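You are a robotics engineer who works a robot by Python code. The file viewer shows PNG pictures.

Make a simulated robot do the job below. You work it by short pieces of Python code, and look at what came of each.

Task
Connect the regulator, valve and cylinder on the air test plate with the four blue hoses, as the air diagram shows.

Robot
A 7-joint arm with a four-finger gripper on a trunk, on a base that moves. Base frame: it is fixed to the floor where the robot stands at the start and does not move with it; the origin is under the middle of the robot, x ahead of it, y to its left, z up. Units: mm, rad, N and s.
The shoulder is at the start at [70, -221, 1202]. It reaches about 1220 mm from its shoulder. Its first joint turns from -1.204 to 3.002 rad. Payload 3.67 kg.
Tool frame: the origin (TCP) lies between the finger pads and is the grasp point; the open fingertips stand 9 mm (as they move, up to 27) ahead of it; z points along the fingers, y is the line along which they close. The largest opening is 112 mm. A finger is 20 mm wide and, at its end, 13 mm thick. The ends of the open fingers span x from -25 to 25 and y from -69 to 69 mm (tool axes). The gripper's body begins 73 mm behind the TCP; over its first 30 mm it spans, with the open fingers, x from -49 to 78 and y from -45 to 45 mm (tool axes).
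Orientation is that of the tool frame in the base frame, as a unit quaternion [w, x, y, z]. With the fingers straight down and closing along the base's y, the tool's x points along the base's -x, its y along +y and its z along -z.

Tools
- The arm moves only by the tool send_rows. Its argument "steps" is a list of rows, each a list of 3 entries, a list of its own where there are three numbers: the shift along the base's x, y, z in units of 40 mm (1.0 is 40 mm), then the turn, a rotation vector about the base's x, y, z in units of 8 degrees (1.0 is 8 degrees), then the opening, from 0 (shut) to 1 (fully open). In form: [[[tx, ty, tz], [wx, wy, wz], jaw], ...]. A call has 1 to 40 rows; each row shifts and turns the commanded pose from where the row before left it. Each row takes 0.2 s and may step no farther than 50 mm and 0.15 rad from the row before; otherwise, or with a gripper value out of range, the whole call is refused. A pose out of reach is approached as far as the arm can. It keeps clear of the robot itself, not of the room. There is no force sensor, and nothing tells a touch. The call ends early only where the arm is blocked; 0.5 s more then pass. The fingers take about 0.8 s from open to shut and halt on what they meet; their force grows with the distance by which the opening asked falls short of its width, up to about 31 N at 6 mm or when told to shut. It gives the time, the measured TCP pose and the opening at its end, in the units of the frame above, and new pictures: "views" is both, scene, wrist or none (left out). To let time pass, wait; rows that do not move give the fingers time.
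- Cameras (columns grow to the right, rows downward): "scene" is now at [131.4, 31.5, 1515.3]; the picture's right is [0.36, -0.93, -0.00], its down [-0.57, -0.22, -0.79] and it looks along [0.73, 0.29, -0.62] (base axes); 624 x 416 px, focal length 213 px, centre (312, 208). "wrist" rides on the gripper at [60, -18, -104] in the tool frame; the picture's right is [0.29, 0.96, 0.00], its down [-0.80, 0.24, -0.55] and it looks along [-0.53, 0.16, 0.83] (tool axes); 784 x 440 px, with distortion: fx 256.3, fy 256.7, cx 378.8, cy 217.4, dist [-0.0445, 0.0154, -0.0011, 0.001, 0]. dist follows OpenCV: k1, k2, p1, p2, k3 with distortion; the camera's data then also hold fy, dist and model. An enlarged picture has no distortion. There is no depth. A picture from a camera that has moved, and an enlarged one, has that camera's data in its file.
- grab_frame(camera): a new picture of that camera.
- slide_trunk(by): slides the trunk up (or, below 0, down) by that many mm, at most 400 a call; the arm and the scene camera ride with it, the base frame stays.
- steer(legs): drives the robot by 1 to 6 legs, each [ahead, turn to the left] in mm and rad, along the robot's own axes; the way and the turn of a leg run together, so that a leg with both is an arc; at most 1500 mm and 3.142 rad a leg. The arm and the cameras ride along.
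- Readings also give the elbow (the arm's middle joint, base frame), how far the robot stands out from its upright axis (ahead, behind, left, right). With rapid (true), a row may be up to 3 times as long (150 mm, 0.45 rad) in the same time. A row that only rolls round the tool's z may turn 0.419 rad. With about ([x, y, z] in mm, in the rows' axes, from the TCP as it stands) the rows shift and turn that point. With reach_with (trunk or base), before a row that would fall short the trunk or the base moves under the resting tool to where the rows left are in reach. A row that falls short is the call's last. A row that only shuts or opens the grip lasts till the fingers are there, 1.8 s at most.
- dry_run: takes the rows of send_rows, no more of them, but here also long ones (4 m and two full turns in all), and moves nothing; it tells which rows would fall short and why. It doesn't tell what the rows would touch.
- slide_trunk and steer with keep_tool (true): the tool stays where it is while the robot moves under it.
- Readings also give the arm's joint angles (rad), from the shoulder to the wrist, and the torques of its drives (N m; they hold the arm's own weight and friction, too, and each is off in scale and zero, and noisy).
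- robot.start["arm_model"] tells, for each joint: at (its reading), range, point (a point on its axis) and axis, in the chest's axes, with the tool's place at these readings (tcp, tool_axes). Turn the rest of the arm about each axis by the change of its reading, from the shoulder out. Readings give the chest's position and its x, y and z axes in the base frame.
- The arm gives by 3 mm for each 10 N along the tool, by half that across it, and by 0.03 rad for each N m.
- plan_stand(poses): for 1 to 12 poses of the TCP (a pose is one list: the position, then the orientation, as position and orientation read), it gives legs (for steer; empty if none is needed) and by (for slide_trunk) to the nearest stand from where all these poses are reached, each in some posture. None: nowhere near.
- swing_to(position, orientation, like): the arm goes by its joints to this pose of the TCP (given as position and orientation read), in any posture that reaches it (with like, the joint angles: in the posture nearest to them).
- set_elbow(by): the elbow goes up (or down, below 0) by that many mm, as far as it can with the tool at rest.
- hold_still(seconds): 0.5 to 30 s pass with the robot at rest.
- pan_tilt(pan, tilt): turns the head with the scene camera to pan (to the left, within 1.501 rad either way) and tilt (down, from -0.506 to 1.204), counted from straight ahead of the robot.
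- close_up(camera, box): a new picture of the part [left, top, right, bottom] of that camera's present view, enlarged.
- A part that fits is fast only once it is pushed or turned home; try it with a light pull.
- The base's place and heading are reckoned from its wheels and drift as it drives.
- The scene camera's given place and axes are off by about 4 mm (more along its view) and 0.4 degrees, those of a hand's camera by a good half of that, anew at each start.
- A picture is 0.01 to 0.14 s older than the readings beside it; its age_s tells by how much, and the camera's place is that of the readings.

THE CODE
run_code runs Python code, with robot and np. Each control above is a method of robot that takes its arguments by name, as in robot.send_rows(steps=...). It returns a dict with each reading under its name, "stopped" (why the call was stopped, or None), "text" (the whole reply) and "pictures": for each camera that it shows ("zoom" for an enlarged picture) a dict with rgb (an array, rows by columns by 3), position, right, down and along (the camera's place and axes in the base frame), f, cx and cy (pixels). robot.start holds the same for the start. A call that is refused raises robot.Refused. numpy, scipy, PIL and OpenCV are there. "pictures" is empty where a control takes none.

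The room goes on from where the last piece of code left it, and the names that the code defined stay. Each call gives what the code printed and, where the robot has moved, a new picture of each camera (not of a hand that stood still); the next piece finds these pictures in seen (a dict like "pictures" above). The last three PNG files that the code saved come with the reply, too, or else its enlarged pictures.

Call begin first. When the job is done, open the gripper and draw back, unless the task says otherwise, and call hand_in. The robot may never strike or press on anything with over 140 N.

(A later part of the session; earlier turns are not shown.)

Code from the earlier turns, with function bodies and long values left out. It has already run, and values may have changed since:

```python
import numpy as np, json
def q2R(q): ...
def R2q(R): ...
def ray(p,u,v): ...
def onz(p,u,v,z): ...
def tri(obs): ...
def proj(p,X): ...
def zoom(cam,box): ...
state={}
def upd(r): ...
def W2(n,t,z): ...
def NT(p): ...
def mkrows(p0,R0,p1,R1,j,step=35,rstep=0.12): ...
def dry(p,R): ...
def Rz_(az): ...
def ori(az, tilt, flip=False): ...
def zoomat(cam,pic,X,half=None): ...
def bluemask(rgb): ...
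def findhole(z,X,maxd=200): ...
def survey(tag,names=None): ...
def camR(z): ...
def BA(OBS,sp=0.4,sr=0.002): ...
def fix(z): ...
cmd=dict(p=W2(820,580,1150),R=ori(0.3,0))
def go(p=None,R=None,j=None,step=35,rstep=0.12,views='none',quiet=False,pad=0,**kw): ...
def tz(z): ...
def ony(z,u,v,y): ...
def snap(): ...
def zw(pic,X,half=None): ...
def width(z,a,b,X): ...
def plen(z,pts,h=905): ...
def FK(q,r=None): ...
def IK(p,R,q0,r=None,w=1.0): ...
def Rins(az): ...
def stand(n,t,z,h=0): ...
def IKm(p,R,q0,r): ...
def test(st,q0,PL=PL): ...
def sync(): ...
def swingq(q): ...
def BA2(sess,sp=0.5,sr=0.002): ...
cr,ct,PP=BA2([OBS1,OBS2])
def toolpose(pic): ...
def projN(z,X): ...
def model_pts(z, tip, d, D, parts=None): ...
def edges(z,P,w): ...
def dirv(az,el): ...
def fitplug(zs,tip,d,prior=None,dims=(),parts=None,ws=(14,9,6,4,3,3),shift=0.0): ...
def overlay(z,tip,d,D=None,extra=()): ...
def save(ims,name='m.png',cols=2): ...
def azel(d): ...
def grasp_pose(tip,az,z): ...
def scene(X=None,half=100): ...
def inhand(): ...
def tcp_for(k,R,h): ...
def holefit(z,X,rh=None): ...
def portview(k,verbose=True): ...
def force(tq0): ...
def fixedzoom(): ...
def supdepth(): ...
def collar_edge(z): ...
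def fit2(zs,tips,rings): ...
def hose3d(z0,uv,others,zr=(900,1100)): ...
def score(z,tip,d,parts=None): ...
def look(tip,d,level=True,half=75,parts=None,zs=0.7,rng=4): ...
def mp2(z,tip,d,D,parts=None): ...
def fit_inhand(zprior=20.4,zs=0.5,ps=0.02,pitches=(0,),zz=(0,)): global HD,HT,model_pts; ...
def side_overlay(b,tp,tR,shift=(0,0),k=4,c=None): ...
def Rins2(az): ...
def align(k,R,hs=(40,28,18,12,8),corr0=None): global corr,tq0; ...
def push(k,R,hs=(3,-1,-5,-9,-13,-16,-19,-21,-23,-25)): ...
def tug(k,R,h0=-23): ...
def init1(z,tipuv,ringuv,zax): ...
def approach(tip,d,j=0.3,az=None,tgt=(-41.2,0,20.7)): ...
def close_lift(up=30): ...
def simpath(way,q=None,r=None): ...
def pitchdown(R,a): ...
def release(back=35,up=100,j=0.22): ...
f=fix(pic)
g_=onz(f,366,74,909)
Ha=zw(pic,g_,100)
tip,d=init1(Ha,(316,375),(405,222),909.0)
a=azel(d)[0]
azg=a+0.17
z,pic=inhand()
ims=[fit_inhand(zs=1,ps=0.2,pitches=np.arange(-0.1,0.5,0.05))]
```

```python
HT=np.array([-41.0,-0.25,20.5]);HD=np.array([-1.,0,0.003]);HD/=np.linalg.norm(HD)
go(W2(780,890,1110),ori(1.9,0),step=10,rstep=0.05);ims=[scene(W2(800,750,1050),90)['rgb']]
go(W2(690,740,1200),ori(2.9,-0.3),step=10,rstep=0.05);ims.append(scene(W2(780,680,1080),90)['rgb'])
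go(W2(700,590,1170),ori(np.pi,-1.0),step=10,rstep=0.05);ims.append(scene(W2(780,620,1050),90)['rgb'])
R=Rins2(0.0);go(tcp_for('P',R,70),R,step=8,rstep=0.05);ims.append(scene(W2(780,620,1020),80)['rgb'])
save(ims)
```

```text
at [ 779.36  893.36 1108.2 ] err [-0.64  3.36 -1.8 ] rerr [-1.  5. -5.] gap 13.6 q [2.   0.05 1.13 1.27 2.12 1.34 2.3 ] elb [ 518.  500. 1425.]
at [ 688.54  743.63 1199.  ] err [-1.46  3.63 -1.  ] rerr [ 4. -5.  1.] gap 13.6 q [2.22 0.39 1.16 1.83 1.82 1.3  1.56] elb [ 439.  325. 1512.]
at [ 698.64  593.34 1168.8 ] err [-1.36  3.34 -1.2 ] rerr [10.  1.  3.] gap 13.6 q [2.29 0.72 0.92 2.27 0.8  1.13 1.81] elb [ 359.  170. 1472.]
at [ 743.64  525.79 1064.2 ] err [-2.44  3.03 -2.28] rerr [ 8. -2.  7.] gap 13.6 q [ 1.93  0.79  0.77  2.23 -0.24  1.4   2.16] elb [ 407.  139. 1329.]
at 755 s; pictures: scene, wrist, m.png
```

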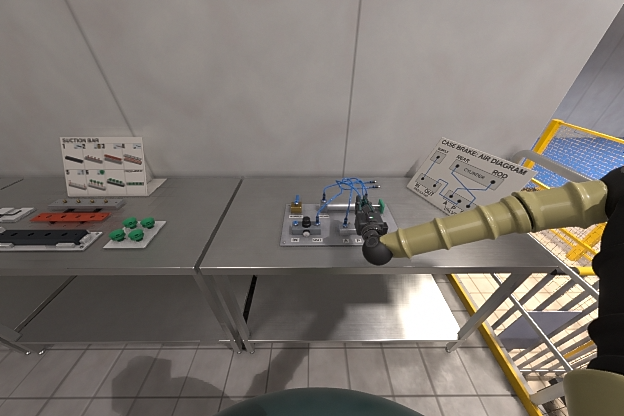

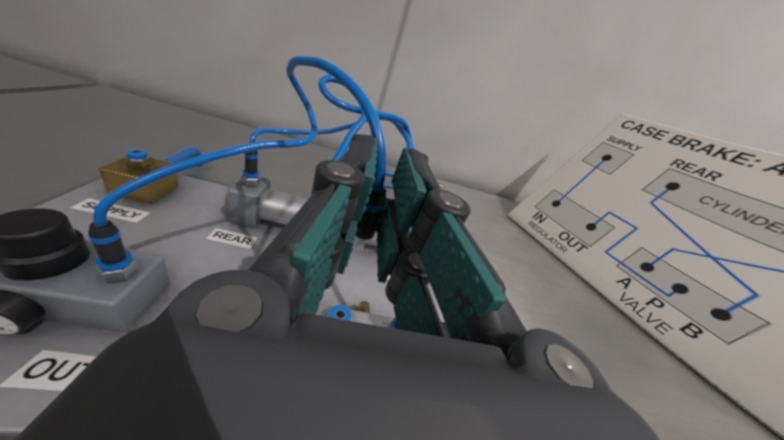

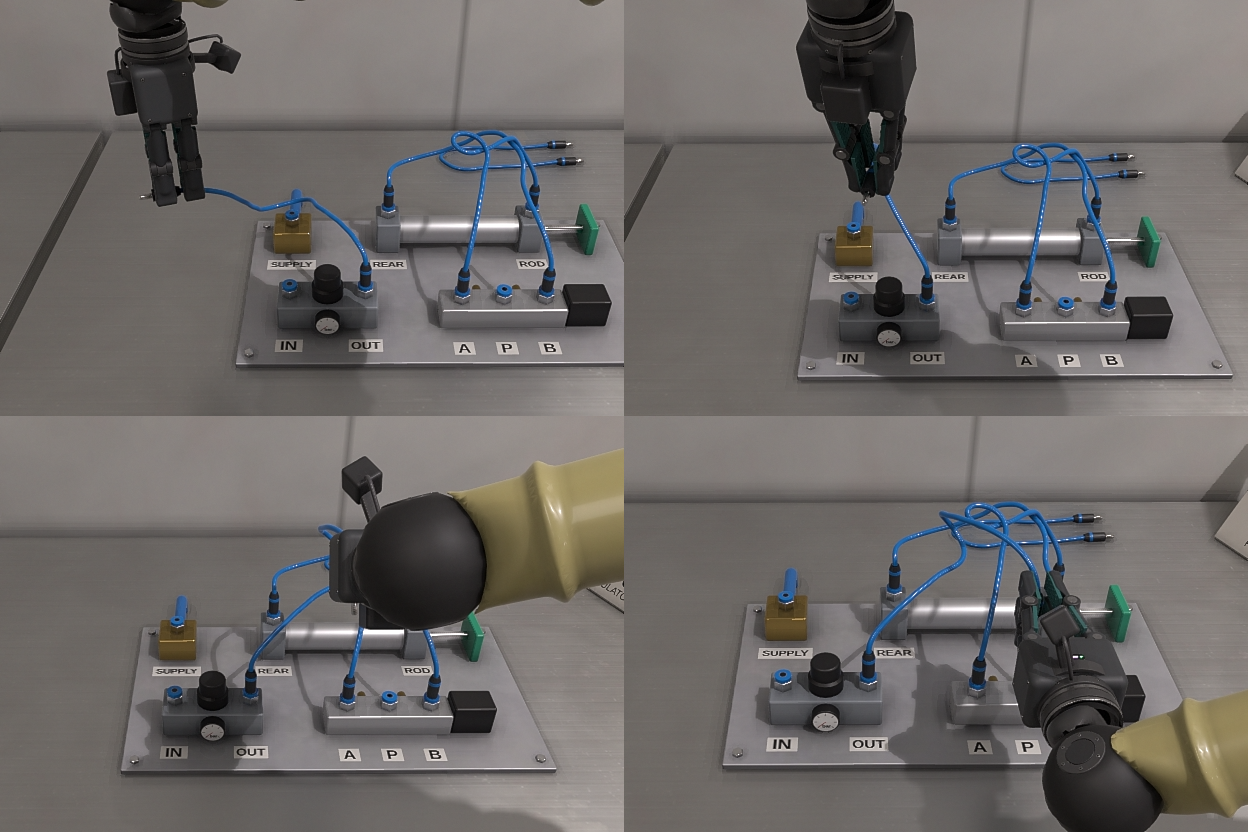

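```python
vs=align('P',R,corr0=W2(1,-2.5,1.5));print(state['q'])
save([v['im'] for v in vs[-2:]]+[scene(W2(780,540,980),52)['rgb']])
```

```text
P h=40.8 tip-port(reading) [-1.95  0.31 40.76] tool-cmd [-3.    2.38 -0.77] | by picture [-1.04  0.19 41.54] n=72 tq [39.03 -5.54 16.03 -0.08 -1.35  0.93  0.02]
P h=28.5 tip-port(reading) [-0.59 -0.76 28.53] tool-cmd [-2.65  1.46  0.56] | by picture [-0.36 -0.68 28.74] n=72 tq [39.31 -5.19 15.29  0.02 -1.41  1.02 -0.04]
P h=18.4 tip-port(reading) [ 0.8   0.67 18.42] tool-cmd [-1.5   2.49  0.87] | by picture [ 0.48  1.33 18.02] n=71 tq [39.2  -4.99 14.83  0.55 -1.36  0.95  0.02]
P h=11.6 tip-port(reading) [-0.37  0.05 11.65] tool-cmd [-2.45  2.58  0.11] | by picture [-0.11  0.26 11.9 ] n=54 tq [39.68 -4.63 15.    0.59 -1.32  0.93 -0.03]
P h=7.3 tip-port(reading) [ 0.25 -1.7   7.26] tool-cmd [-1.85  0.85 -0.31] | by picture [ 0.31 -0.58  7.18] n=46 tq [38.66 -5.2  14.99  0.78 -1.42  0.95 -0.01]
corr [ 1.95 -2.79 -0.13]
[ 1.83  0.76  0.74  2.17 -0.33  1.43  2.22]
at 762 s; pictures: scene, wrist, m.png
```

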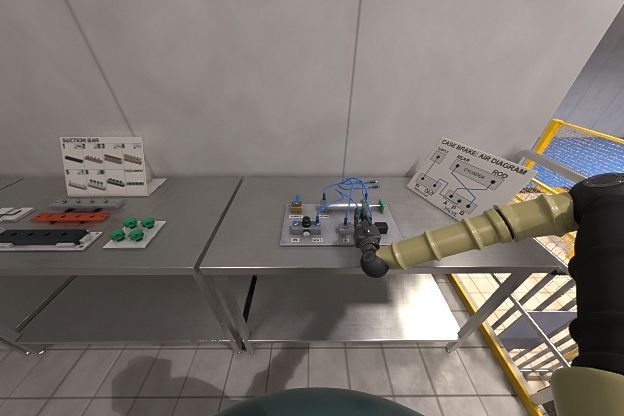

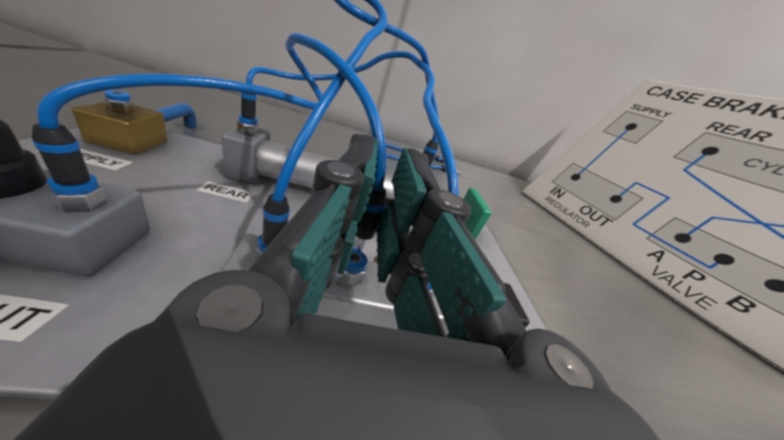

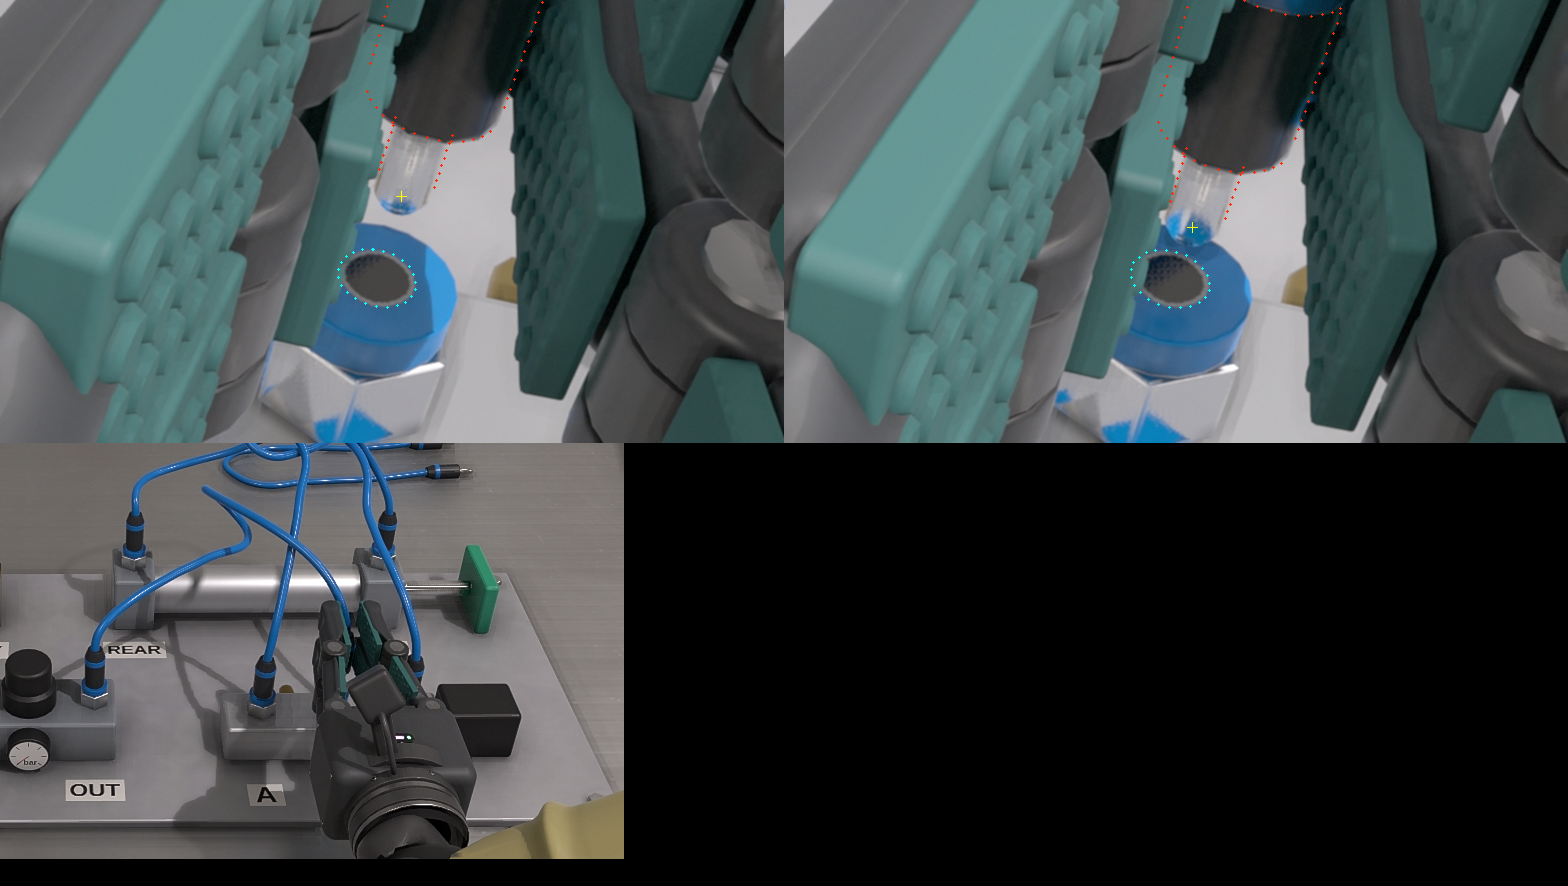

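```python
vs=push('P',R);save([v['im'] for v in (vs[1],vs[-1])])
```

```text
3 tip-port [ 0.31 -0.21  3.27] F [0.4  0.36 0.3 ]
-1 tip-port [-0.45  0.08 -2.84] F [ 0.1  -0.22 -0.16]
-5 tip-port [-0.61 -0.3  -3.02] F [-0.07  0.44 -4.78]
-9 tip-port [-0.22 -0.71 -7.18] F [-0.23 -0.66 -5.55]
-13 tip-port [-0.79  0.13 -8.21] F [ -1.7    0.32 -11.04]
-16 tip-port [ -0.5    0.59 -10.85] F [-2.16 -0.52 -9.19]
-19 tip-port [ -0.66  -0.84 -12.93] F [  0.14   0.75 -14.75]
-21 tip-port [ -0.62  -0.53 -12.74] F [  1.5    3.01 -19.72]
at 772 s; pictures: scene, wrist, m.png
```

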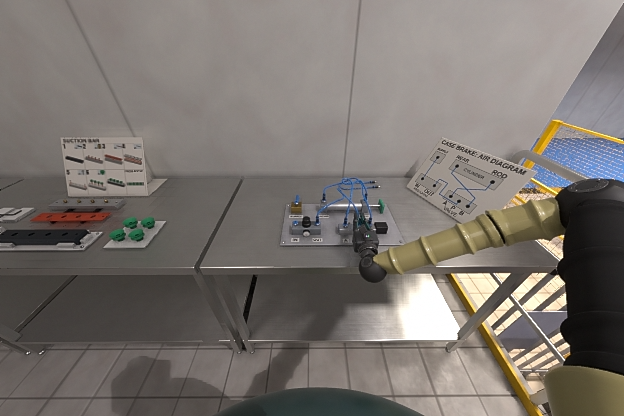

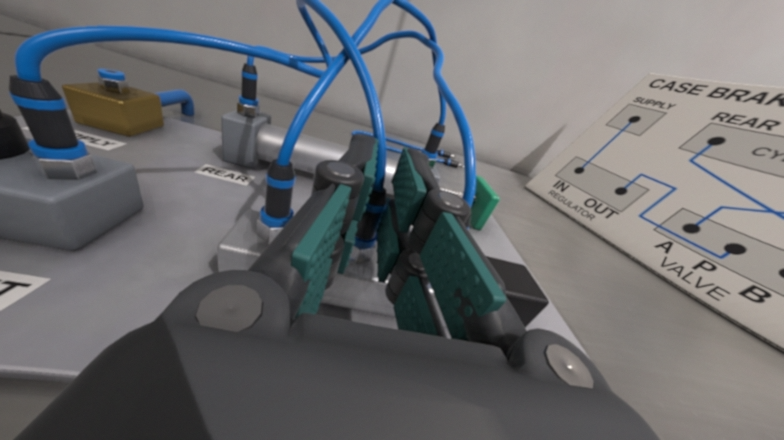

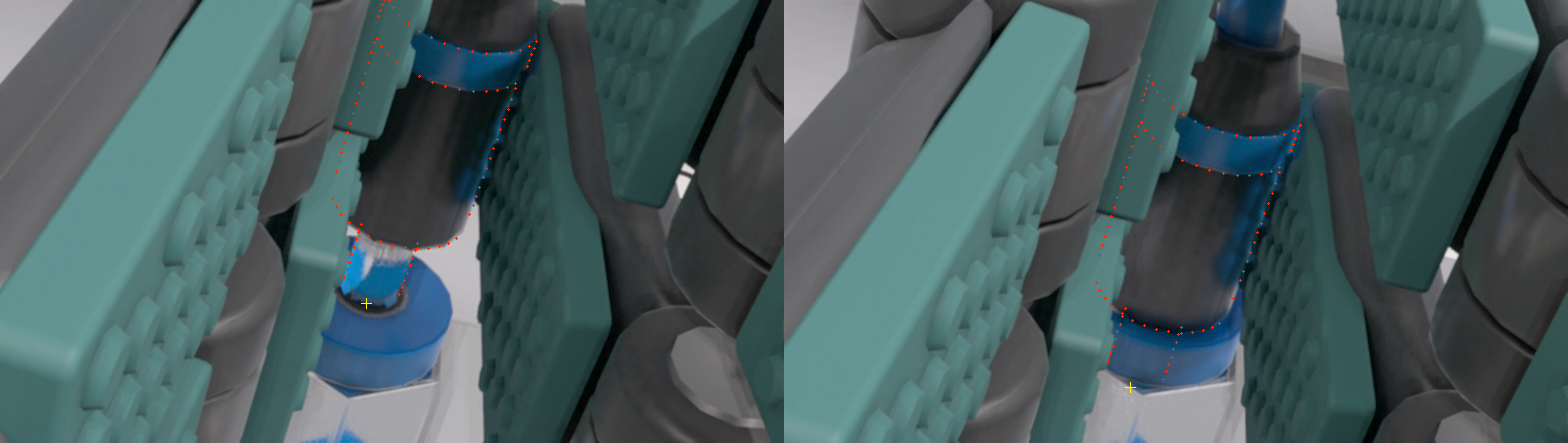

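```python
ims=tug('P',R,-23)
z=release(back=45,up=150,j=0.2);ims.append(z['rgb'])
go(W2(740,420,1280),ori(-2.6,-0.1),j=0.6,step=25,rstep=0.08)
ims.append(scene(W2(850,600,1000),70)['rgb']);save(ims)
r=upd(robot.steer(legs=[[220,0]]));sync();print(r['stopped'],r['robot x, y, heading'],NT(state['p']))
```

```text
pull -14.5 [-0.32 -1.44 -5.11] 981.7
pull -12.5 [-2.61  1.33 -0.22] 981.8
pull -11.5 [-3.2  -1.4   7.26] 983.7
seat -23 [ -1.89   0.32 -23.34] 982.5
seat -15 [-2.13 -1.04 -2.89] 982.9
at [ 699.07  523.98 1135.2 ] err [-3.96  4.01 -0.29] rerr [9. 2. 5.] gap 22.5 q [ 2.05  0.86  0.79  2.36 -0.14  1.4   2.08] elb [ 364.  117. 1369.]
at [ 737.33  423.97 1278.7 ] err [-2.67  3.97 -1.3 ] rerr [  2.  -1. -11.] gap 67.3 q [2.54 0.67 0.67 1.63 2.27 1.31 0.02] elb [ 296.  184. 1554.]
None [324.4, 662.0, -0.209] [ 956.67  419.84 1277.7 ]
at 791 s; pictures: scene, wrist, m.png
```

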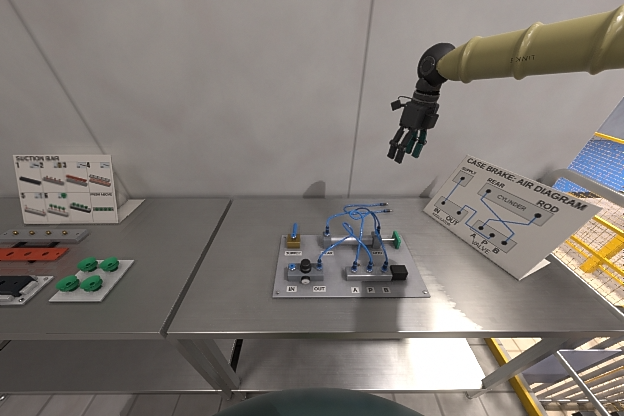

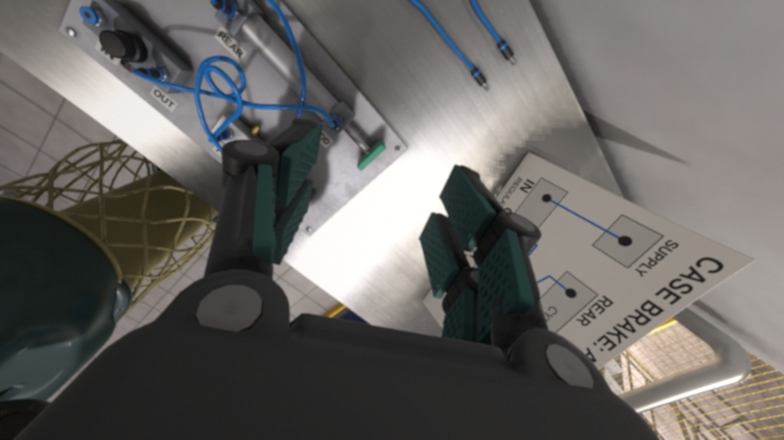

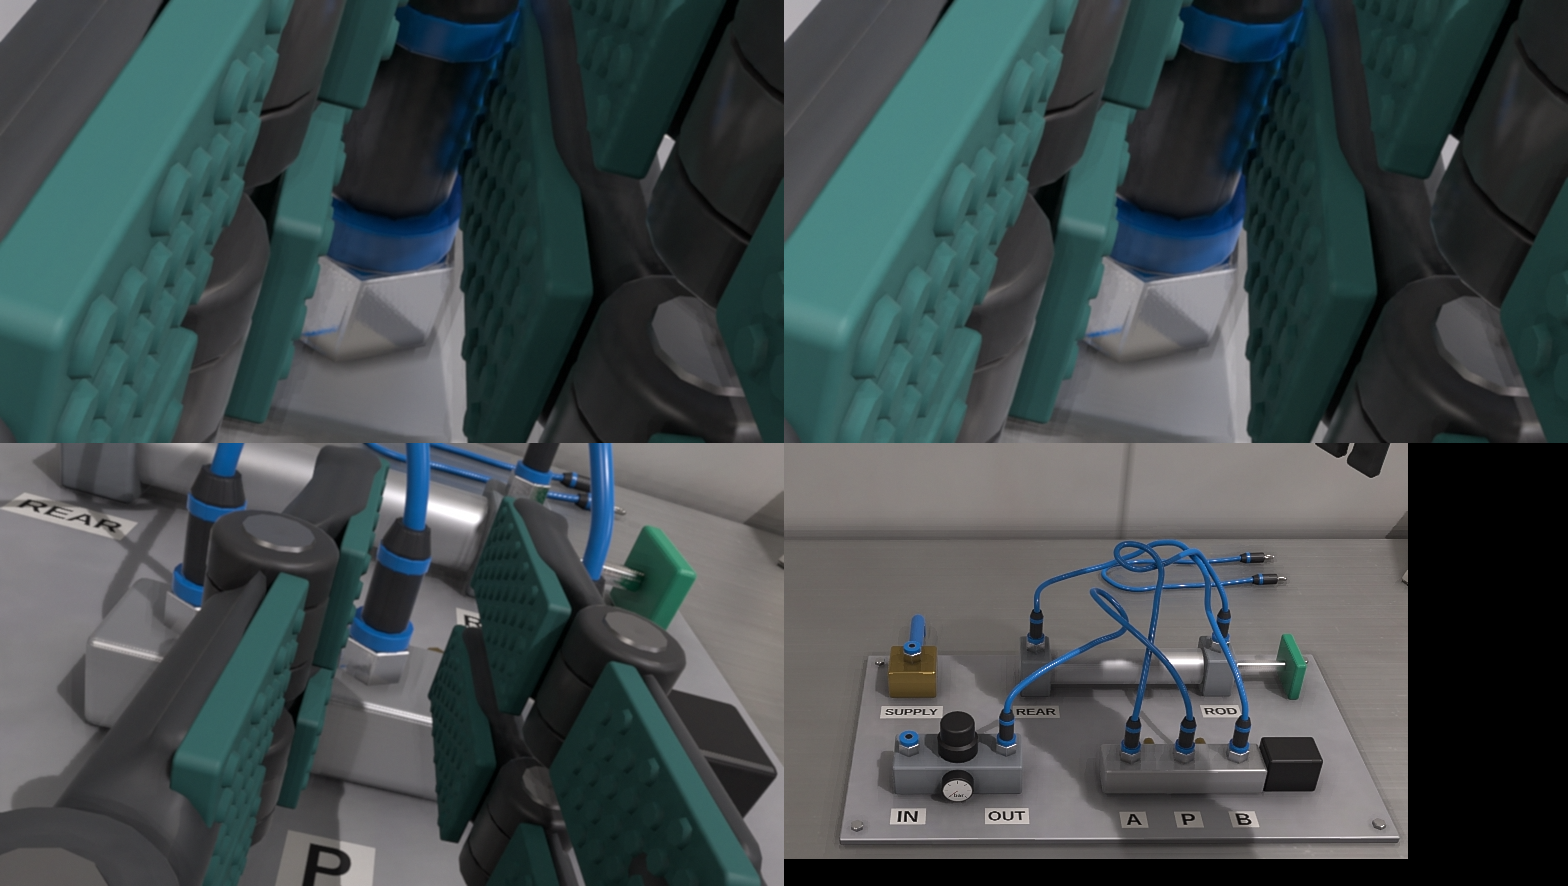

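```python
pic=snap();f=fix(pic);t_=onz(f,487,88,909);g_=onz(f,475,71,909);print(NT(t_),NT(g_))
az=-1.6
go(W2(1120,370,1220),ori(az,0),step=25)
go(W2(NT(g_)[0],NT(g_)[1]-12,1000),ori(az,0),j=0.6,step=20)
pic=snap();Ha=zw(pic,(t_+g_)/2,100);save([Ha['rgb']])
```

```text
[1132.84  323.54  909.  ] [1131.74  358.94  909.  ]
at [1119.97  369.32 1220.6 ] err [-0.03 -0.68  0.6 ] rerr [3. 3. 0.] gap 67.3 q [ 2.15  0.54  0.86  1.06  2.18  1.51 -1.22] elb [ 656.  245. 1452.]
at [1131.83  347.17 1001.1 ] err [0.08 0.23 1.1 ] rerr [-0.  3. -1.] gap 67.3 q [ 1.93  0.58  0.82  1.11  2.11  1.25 -1.21] elb [ 688.  229. 1356.]
at 798 s; pictures: scene, wrist, m.png
```

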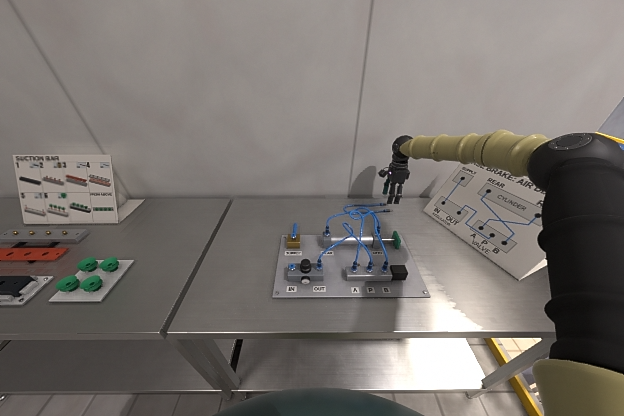

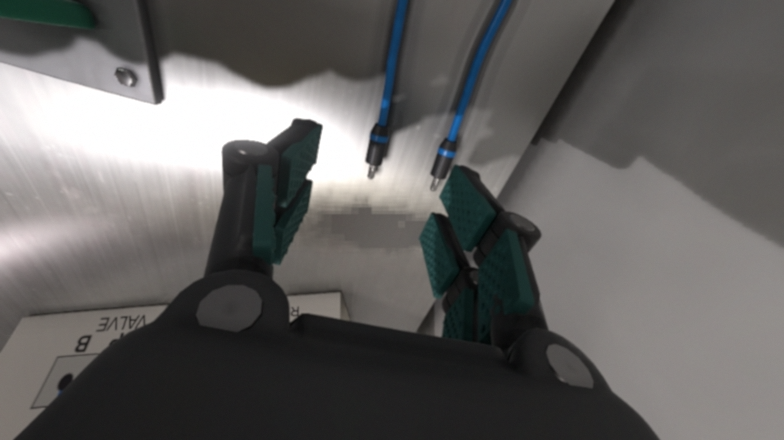

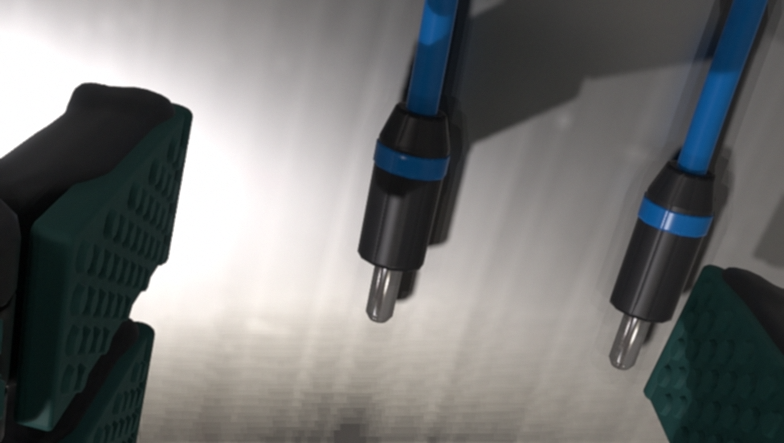

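```python
tip,d=init1(Ha,(378,315),(411,158),909.0)
ims=approach(tip,d,tgt=(-41.6,0,20.7))[-2:]
ims+=close_lift();save(ims)
```

```text
[1134.29  321.09  909.23] (np.float64(-1.5184710178375744), np.float64(-0.00028049611109697486))
tool-cmd [ 1.95 -0.51  3.26] tip [1133.68  321.01  909.35] [-1.52 -0.  ] | in tool [-43.15  -2.33  54.76] [-1.  0. -0.]
tool-cmd [0.92 0.21 2.33] tip [1132.91  321.49  909.09] [-1.52 -0.  ] | in tool [-41.86   0.23  32.96] [-1.    0.01  0.  ]
tool-cmd [ 1.06 -0.09  3.07] tip [1132.63  321.09  909.46] [-1.52 -0.01] | in tool [-41.75  -0.38  25.75] [-1.  0.  0.]
tool-cmd [ 1.27 -1.15  2.94] tip [1132.99  320.63  909.38] [-1.52 -0.  ] | in tool [-41.03  -0.03  20.83] [-1.    0.01  0.  ]
off [-2.25  0.06 -2.54] last e [-0.06  0.57 -0.13]
gap 13.8 HT [-41.15  -0.31  20.8 ] HD [-1.0, 0.006, 0.006] ring [-7.15 -0.53 20.59]
gap 13.8 HT [-41.82  -0.23  21.16] HD [-1.0, 0.007, -0.01] ring [-7.82 -0.45 21.51]
at 809 s; pictures: scene, wrist, m.png
```

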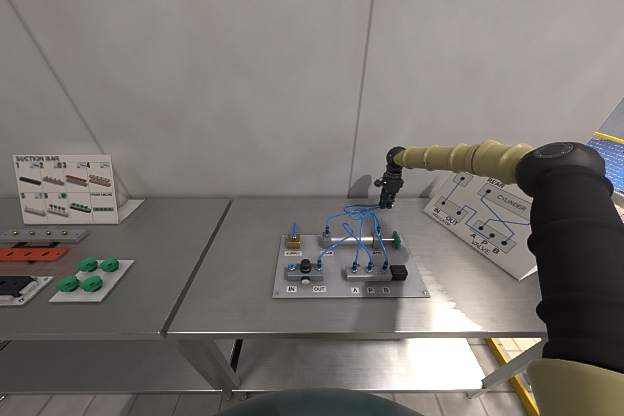

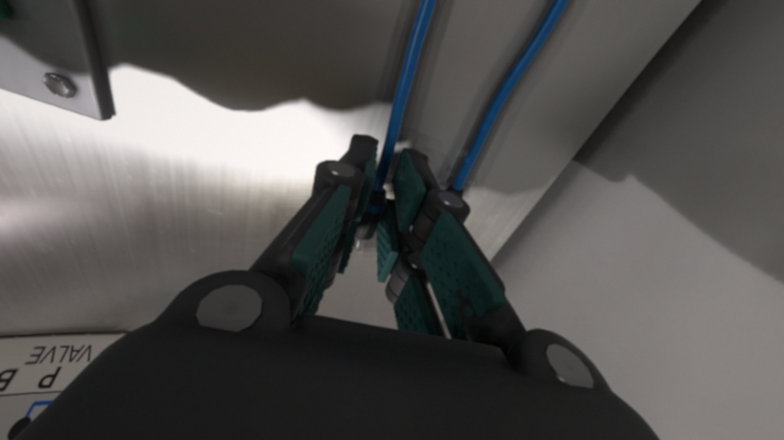

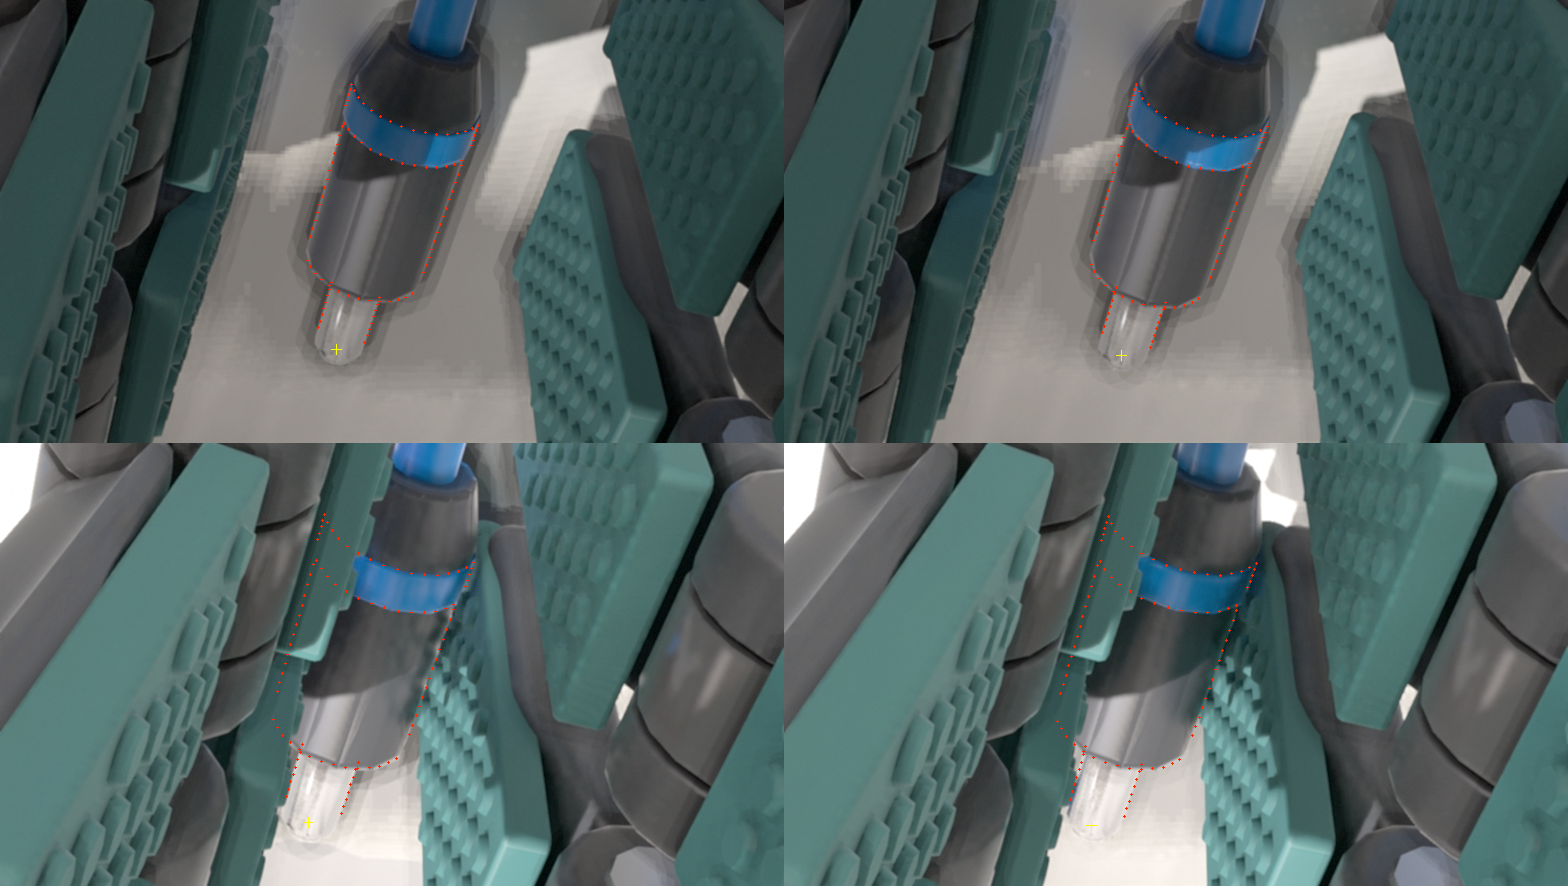

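```python
HT=np.array([-41.2,-0.25,20.75]);HD=np.array([-1.,0.003,0.002]);HD/=np.linalg.norm(HD)
go(W2(1130,370,1150),step=12);go(W2(1100,330,1380),step=12);robot.hold_still(seconds=1);ims=[scene(W2(1050,400,1130),130)['rgb']]
go(W2(980,220,1410),ori(-2.0,0),step=10,rstep=0.05);ims.append(scene(W2(950,330,1130),150)['rgb'])
go(W2(780,230,1420),ori(-2.6,0),step=10,rstep=0.05);robot.hold_still(seconds=1);ims.append(scene(W2(800,300,1130),200)['rgb'])
save(ims)
```

```text
at [1131.27  370.96 1151.7 ] err [1.27 0.96 1.7 ] rerr [ 4.  5. -3.] gap 13.8 q [ 2.07  0.55  0.87  1.08  2.15  1.43 -1.29] elb [ 668.  247. 1419.]
at [1099.65  330.47 1381.2 ] err [-0.35  0.47  1.2 ] rerr [ 4.  5. -3.] gap 13.8 q [ 2.25  0.51  0.9   0.87  2.2   1.75 -1.41] elb [ 635.  265. 1500.]
at [ 981.64  218.2  1410.8 ] err [ 1.64 -1.8   0.8 ] rerr [2. 1. 1.] gap 13.8 q [ 2.5   0.74  0.77  1.16  2.18  1.76 -0.95] elb [ 515.  156. 1526.]
at [ 781.5   230.72 1422.3 ] err [1.5  0.72 2.3 ] rerr [-2.  6. -3.] gap 13.8 q [ 2.94  0.98  0.59  1.68  2.2   1.8  -0.12] elb [ 346.   70. 1514.]
at 830 s; pictures: scene, wrist, m.png
```

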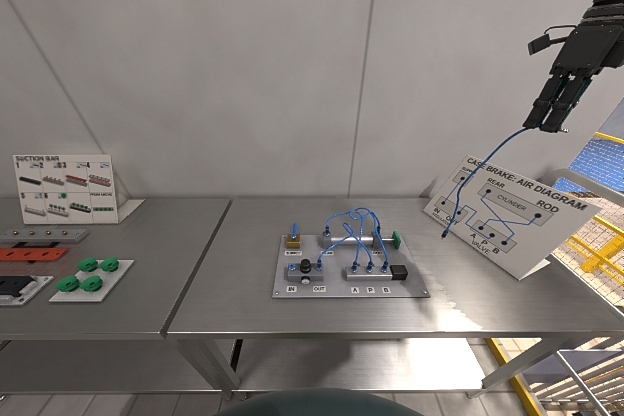

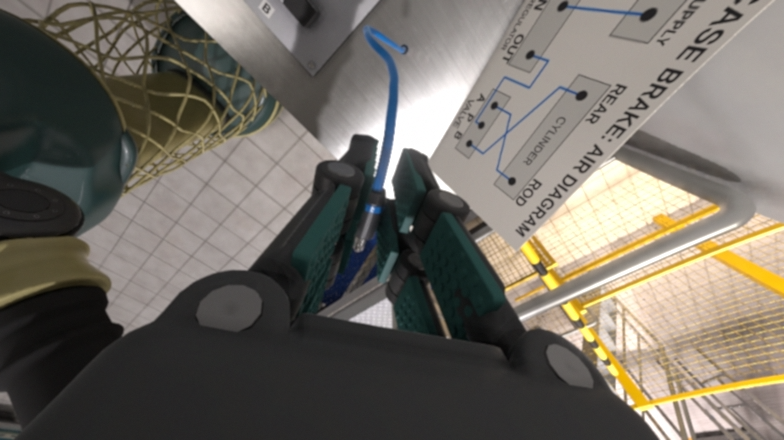

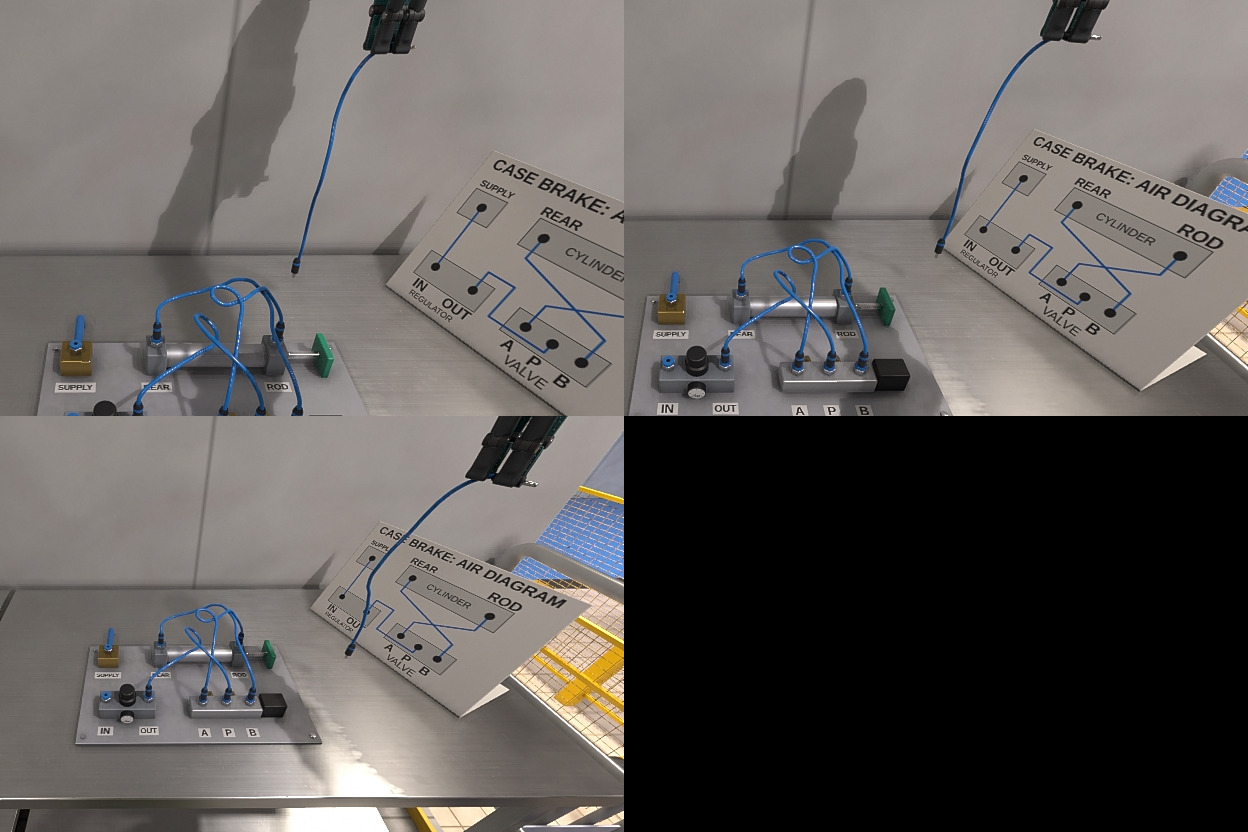

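```python
go(W2(780,240,1400),ori(-3.0,-0.1),step=10,rstep=0.05)
r=upd(robot.steer(legs=[[-215,0]]));sync();print(r['stopped'],NT(state['p']))
go(W2(590,650,1380),ori(np.pi,-0.5),step=12,rstep=0.05)
r=upd(robot.steer(legs=[[0,1.571],[190,0],[0,-1.571]]));sync();print(r['stopped'],r['robot x, y, heading'],NT(list(r['robot x, y, heading'][:2])+[0]),NT(state['p']))
robot.hold_still(seconds=3)
```

```text
at [ 780.65  239.22 1402.  ] err [ 0.65 -0.78  2.  ] rerr [2. 4. 1.] gap 13.8 q [2.85 1.11 0.78 1.76 2.09 1.79 0.37] elb [ 353.   39. 1460.]
None [ 566.28  240.61 1401.6 ]
at [ 587.3   650.88 1380.6 ] err [-2.7   0.88  0.6 ] rerr [ 3. -4.  1.] gap 13.8 q [2.67 0.6  1.07 2.04 1.96 1.24 1.25] elb [ 258.  225. 1612.]
None [162.1, 887.6, -0.229] [-21.98 902.01   0.  ] [ 591.65  826.45 1380.9 ]
at 859 s; pictures: scene, wrist
```

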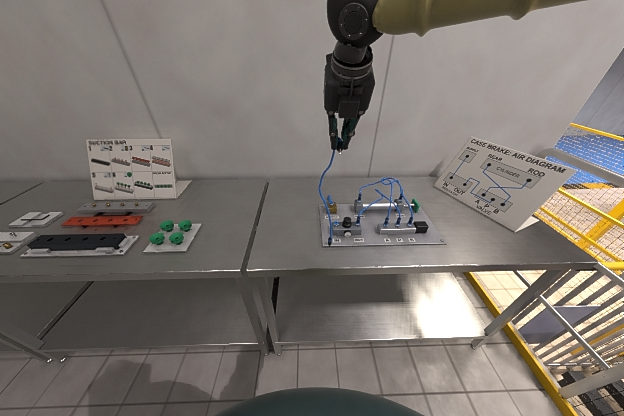

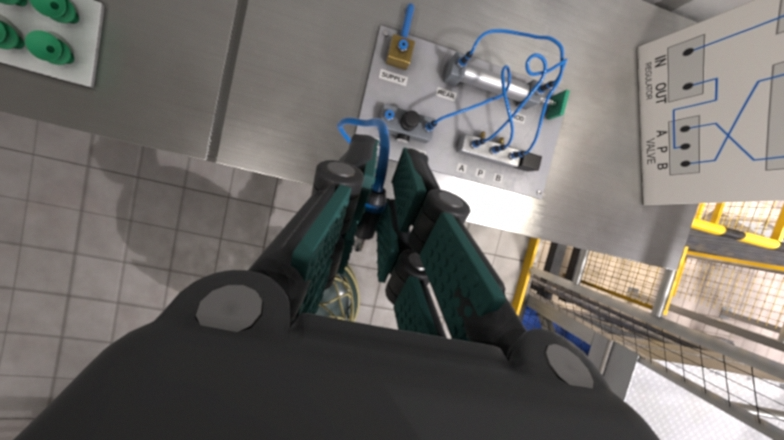

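```python
PP_old={k:v.copy() for k,v in PP.items()}
pic=snap();f=fix(pic);new={}
for k,uv in dict(IN=(389,114),SUP=(403,45)).items():
    X0=onz(f,*uv,PP[k][2]);z=zw(pic,X0);e=findhole(z,X0,60);new[k]=onz(z,*e[0],PP[k][2]);print(k,NT(new[k]-PP[k]))
def reloc(new):
    a=np.array([PP_old[k][:2] for k in new]);b=np.array([new[k][:2] for k in new]);va=a[1]-a[0];vb=b[1]-b[0];y=np.arctan2(vb[1],vb[0])-np.arctan2(va[1],va[0]);print('yaw',y,np.linalg.norm(vb))
    for k in PP:PP[k]=Rz_(y)@(PP_old[k]-np.r_[a.mean(0),0])+np.r_[b.mean(0),0]
reloc(new)
R=Rins2(0.45)
simpath([(W2(700,1050,1360),ori(np.pi+0.3,-1.0)),(W2(760,1090,1340),Rins2(0.45)),(tcp_for('IN',R,50),R),(tcp_for('IN',R,-20),R)])
```

```text
IN [1.2  6.69 0.  ]
SUP [1.28 7.98 0.  ]
yaw 0.008868766819665835 145.15543835770205
[ 700. 1050. 1360.] [2.52 0.26 1.09 1.93 1.3  0.86 1.58] 0.0 [ 353.  568. 1625.]
[ 760. 1090. 1340.] [2.22 0.28 1.13 1.96 0.26 1.01 2.06] 0.0 [ 456.  558. 1515.]
[ 757.  775. 1052.] [ 1.86  0.84  0.83  2.15 -0.59  0.93  2.27] 0.0 [ 394.  302. 1304.]
[757. 775. 982.] [ 1.74  0.8   0.82  2.09 -0.7   0.98  2.32] 0.0 [ 413.  314. 1261.]
every row is in reach
at 866 s; pictures: scene, wrist, 1443_zoom.png, 1444_zoom.png
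```

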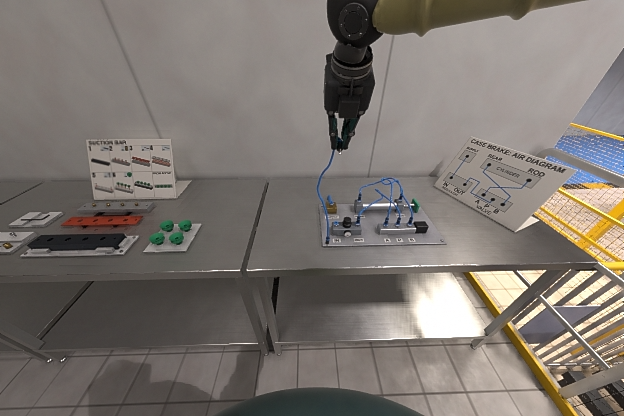

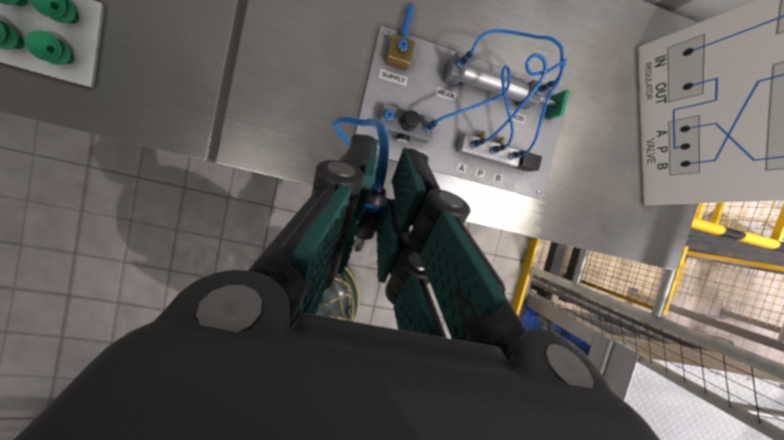

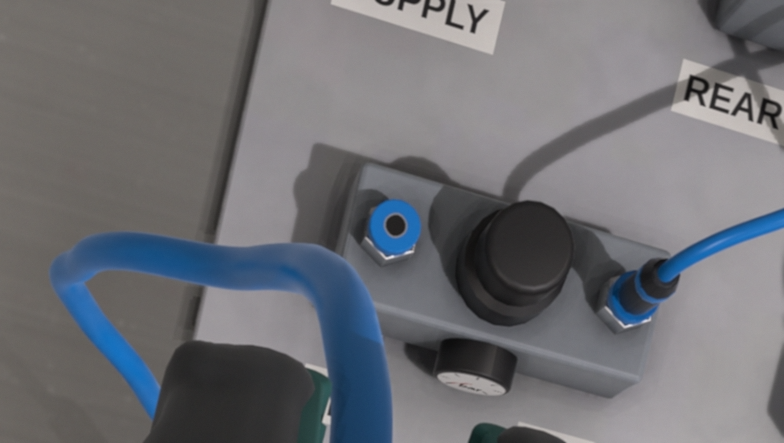

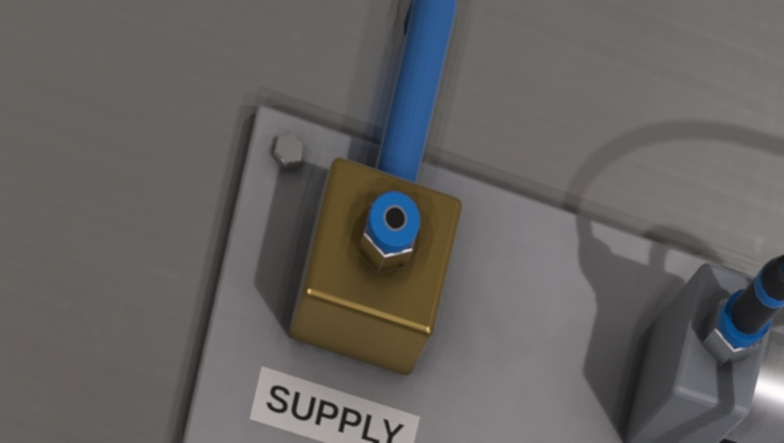

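```python
go(W2(680,980,1360),ori(np.pi+0.1,-1.0),step=8,rstep=0.04);go(W2(750,1020,1340),Rins2(0.15),step=6,rstep=0.04)
robot.hold_still(seconds=6);bs=[]
for i in range(2):
    bs.append(scene(W2(820,1000,1100),110));robot.hold_still(seconds=0.6)
save([b['rgb'] for b in bs]);b=bs[-1]
```

```text
at [ 678.74  979.38 1359.6 ] err [-1.26 -0.62 -0.4 ] rerr [-1.  2.  2.] gap 13.8 q [2.61 0.3  1.02 2.03 1.33 0.97 1.72] elb [ 312.  548. 1647.]
at [ 749.21 1020.69 1339.6 ] err [-0.79  0.69 -0.4 ] rerr [ 4.  0. -0.] gap 13.8 q [2.44 0.17 0.92 2.04 0.48 1.22 2.26] elb [ 391.  610. 1604.]
at 886 s; pictures: scene, wrist, m.png
```

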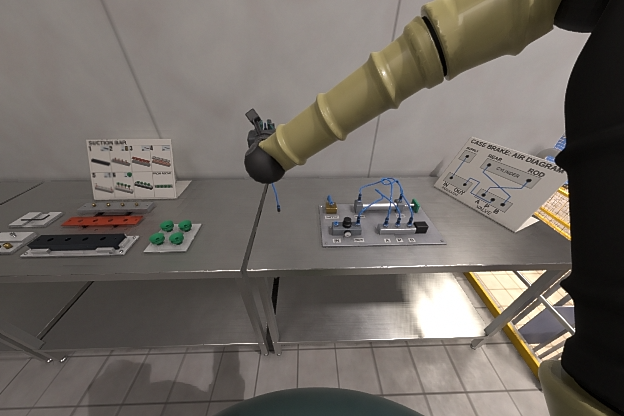

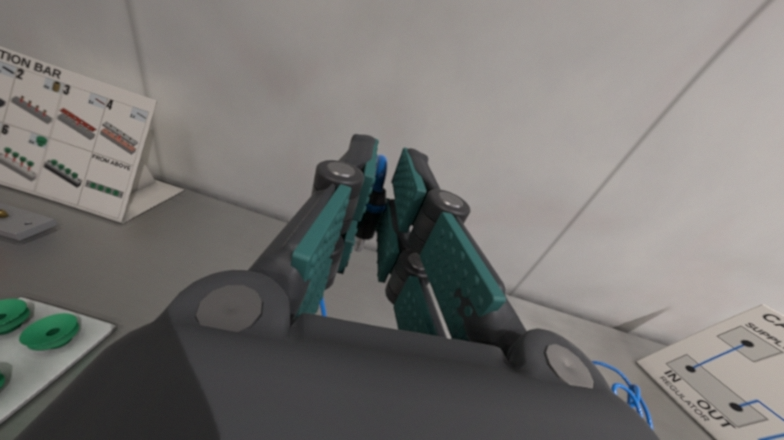

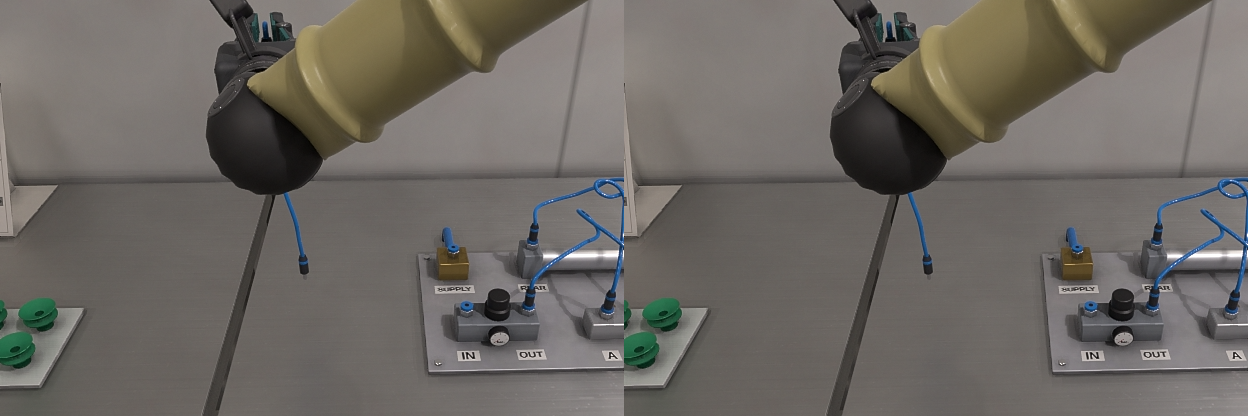

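```python
print(NT(onz(b,305,279,975)),NT(onz(b,240,300,902)))
R=Rins2(-0.1)
go(W2(745,1070,1320),step=4);robot.hold_still(seconds=2)
go(W2(745,1070,1280),step=5);go(W2(748,995,1240),Rins2(0.1),step=6);ims=[scene(W2(820,950,1020),100)['rgb']]
go(W2(750,915,1178),Rins2(0.05),step=6);go(W2(752,840,1108),Rins2(-0.03),step=6);ims.append(scene(W2(820,920,1000),90)['rgb'])
go(tcp_for('IN',R,50),R,step=6);ims.append(scene(W2(820,900,980),80)['rgb']);save(ims)
```

```text
[ 821.81 1021.4   975.  ] [ 861.62 1136.62  902.  ]
at [ 744.77 1070.02 1320.6 ] err [-0.23  0.02  0.6 ] rerr [ 3. -0. -4.] gap 13.8 q [2.4  0.08 0.96 1.98 0.51 1.27 2.26] elb [ 408.  657. 1590.]
at [ 743.78 1071.34 1279.2 ] err [-1.22  1.34 -0.8 ] rerr [ 3. -0. -2.] gap 13.8 q [2.35 0.06 0.93 2.   0.46 1.32 2.31] elb [ 427.  668. 1573.]
at [ 746.92  996.31 1239.6 ] err [-1.08  1.31 -0.4 ] rerr [5. 5. 0.] gap 13.8 q [2.33 0.13 0.84 2.09 0.39 1.38 2.37] elb [ 434.  628. 1563.]
at [ 750.23  917.53 1179.1 ] err [0.23 2.53 1.1 ] rerr [-3. -2. -1.] gap 13.8 q [2.27 0.2  0.72 2.15 0.26 1.45 2.44] elb [ 452.  587. 1534.]
at [ 753.79  843.41 1107.9 ] err [ 1.79  3.41 -0.1 ] rerr [1. 3. 7.] gap 13.8 q [2.18 0.26 0.61 2.18 0.17 1.54 2.5 ] elb [ 473.  555. 1488.]
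at [ 755.75  787.33 1052.2 ] err [1.06 1.08 0.58] rerr [5. 2. 4.] gap 13.8 q [2.1  0.29 0.54 2.16 0.11 1.61 2.55] elb [ 489.  535. 1447.]
at 908 s; pictures: scene, wrist, m.png
```

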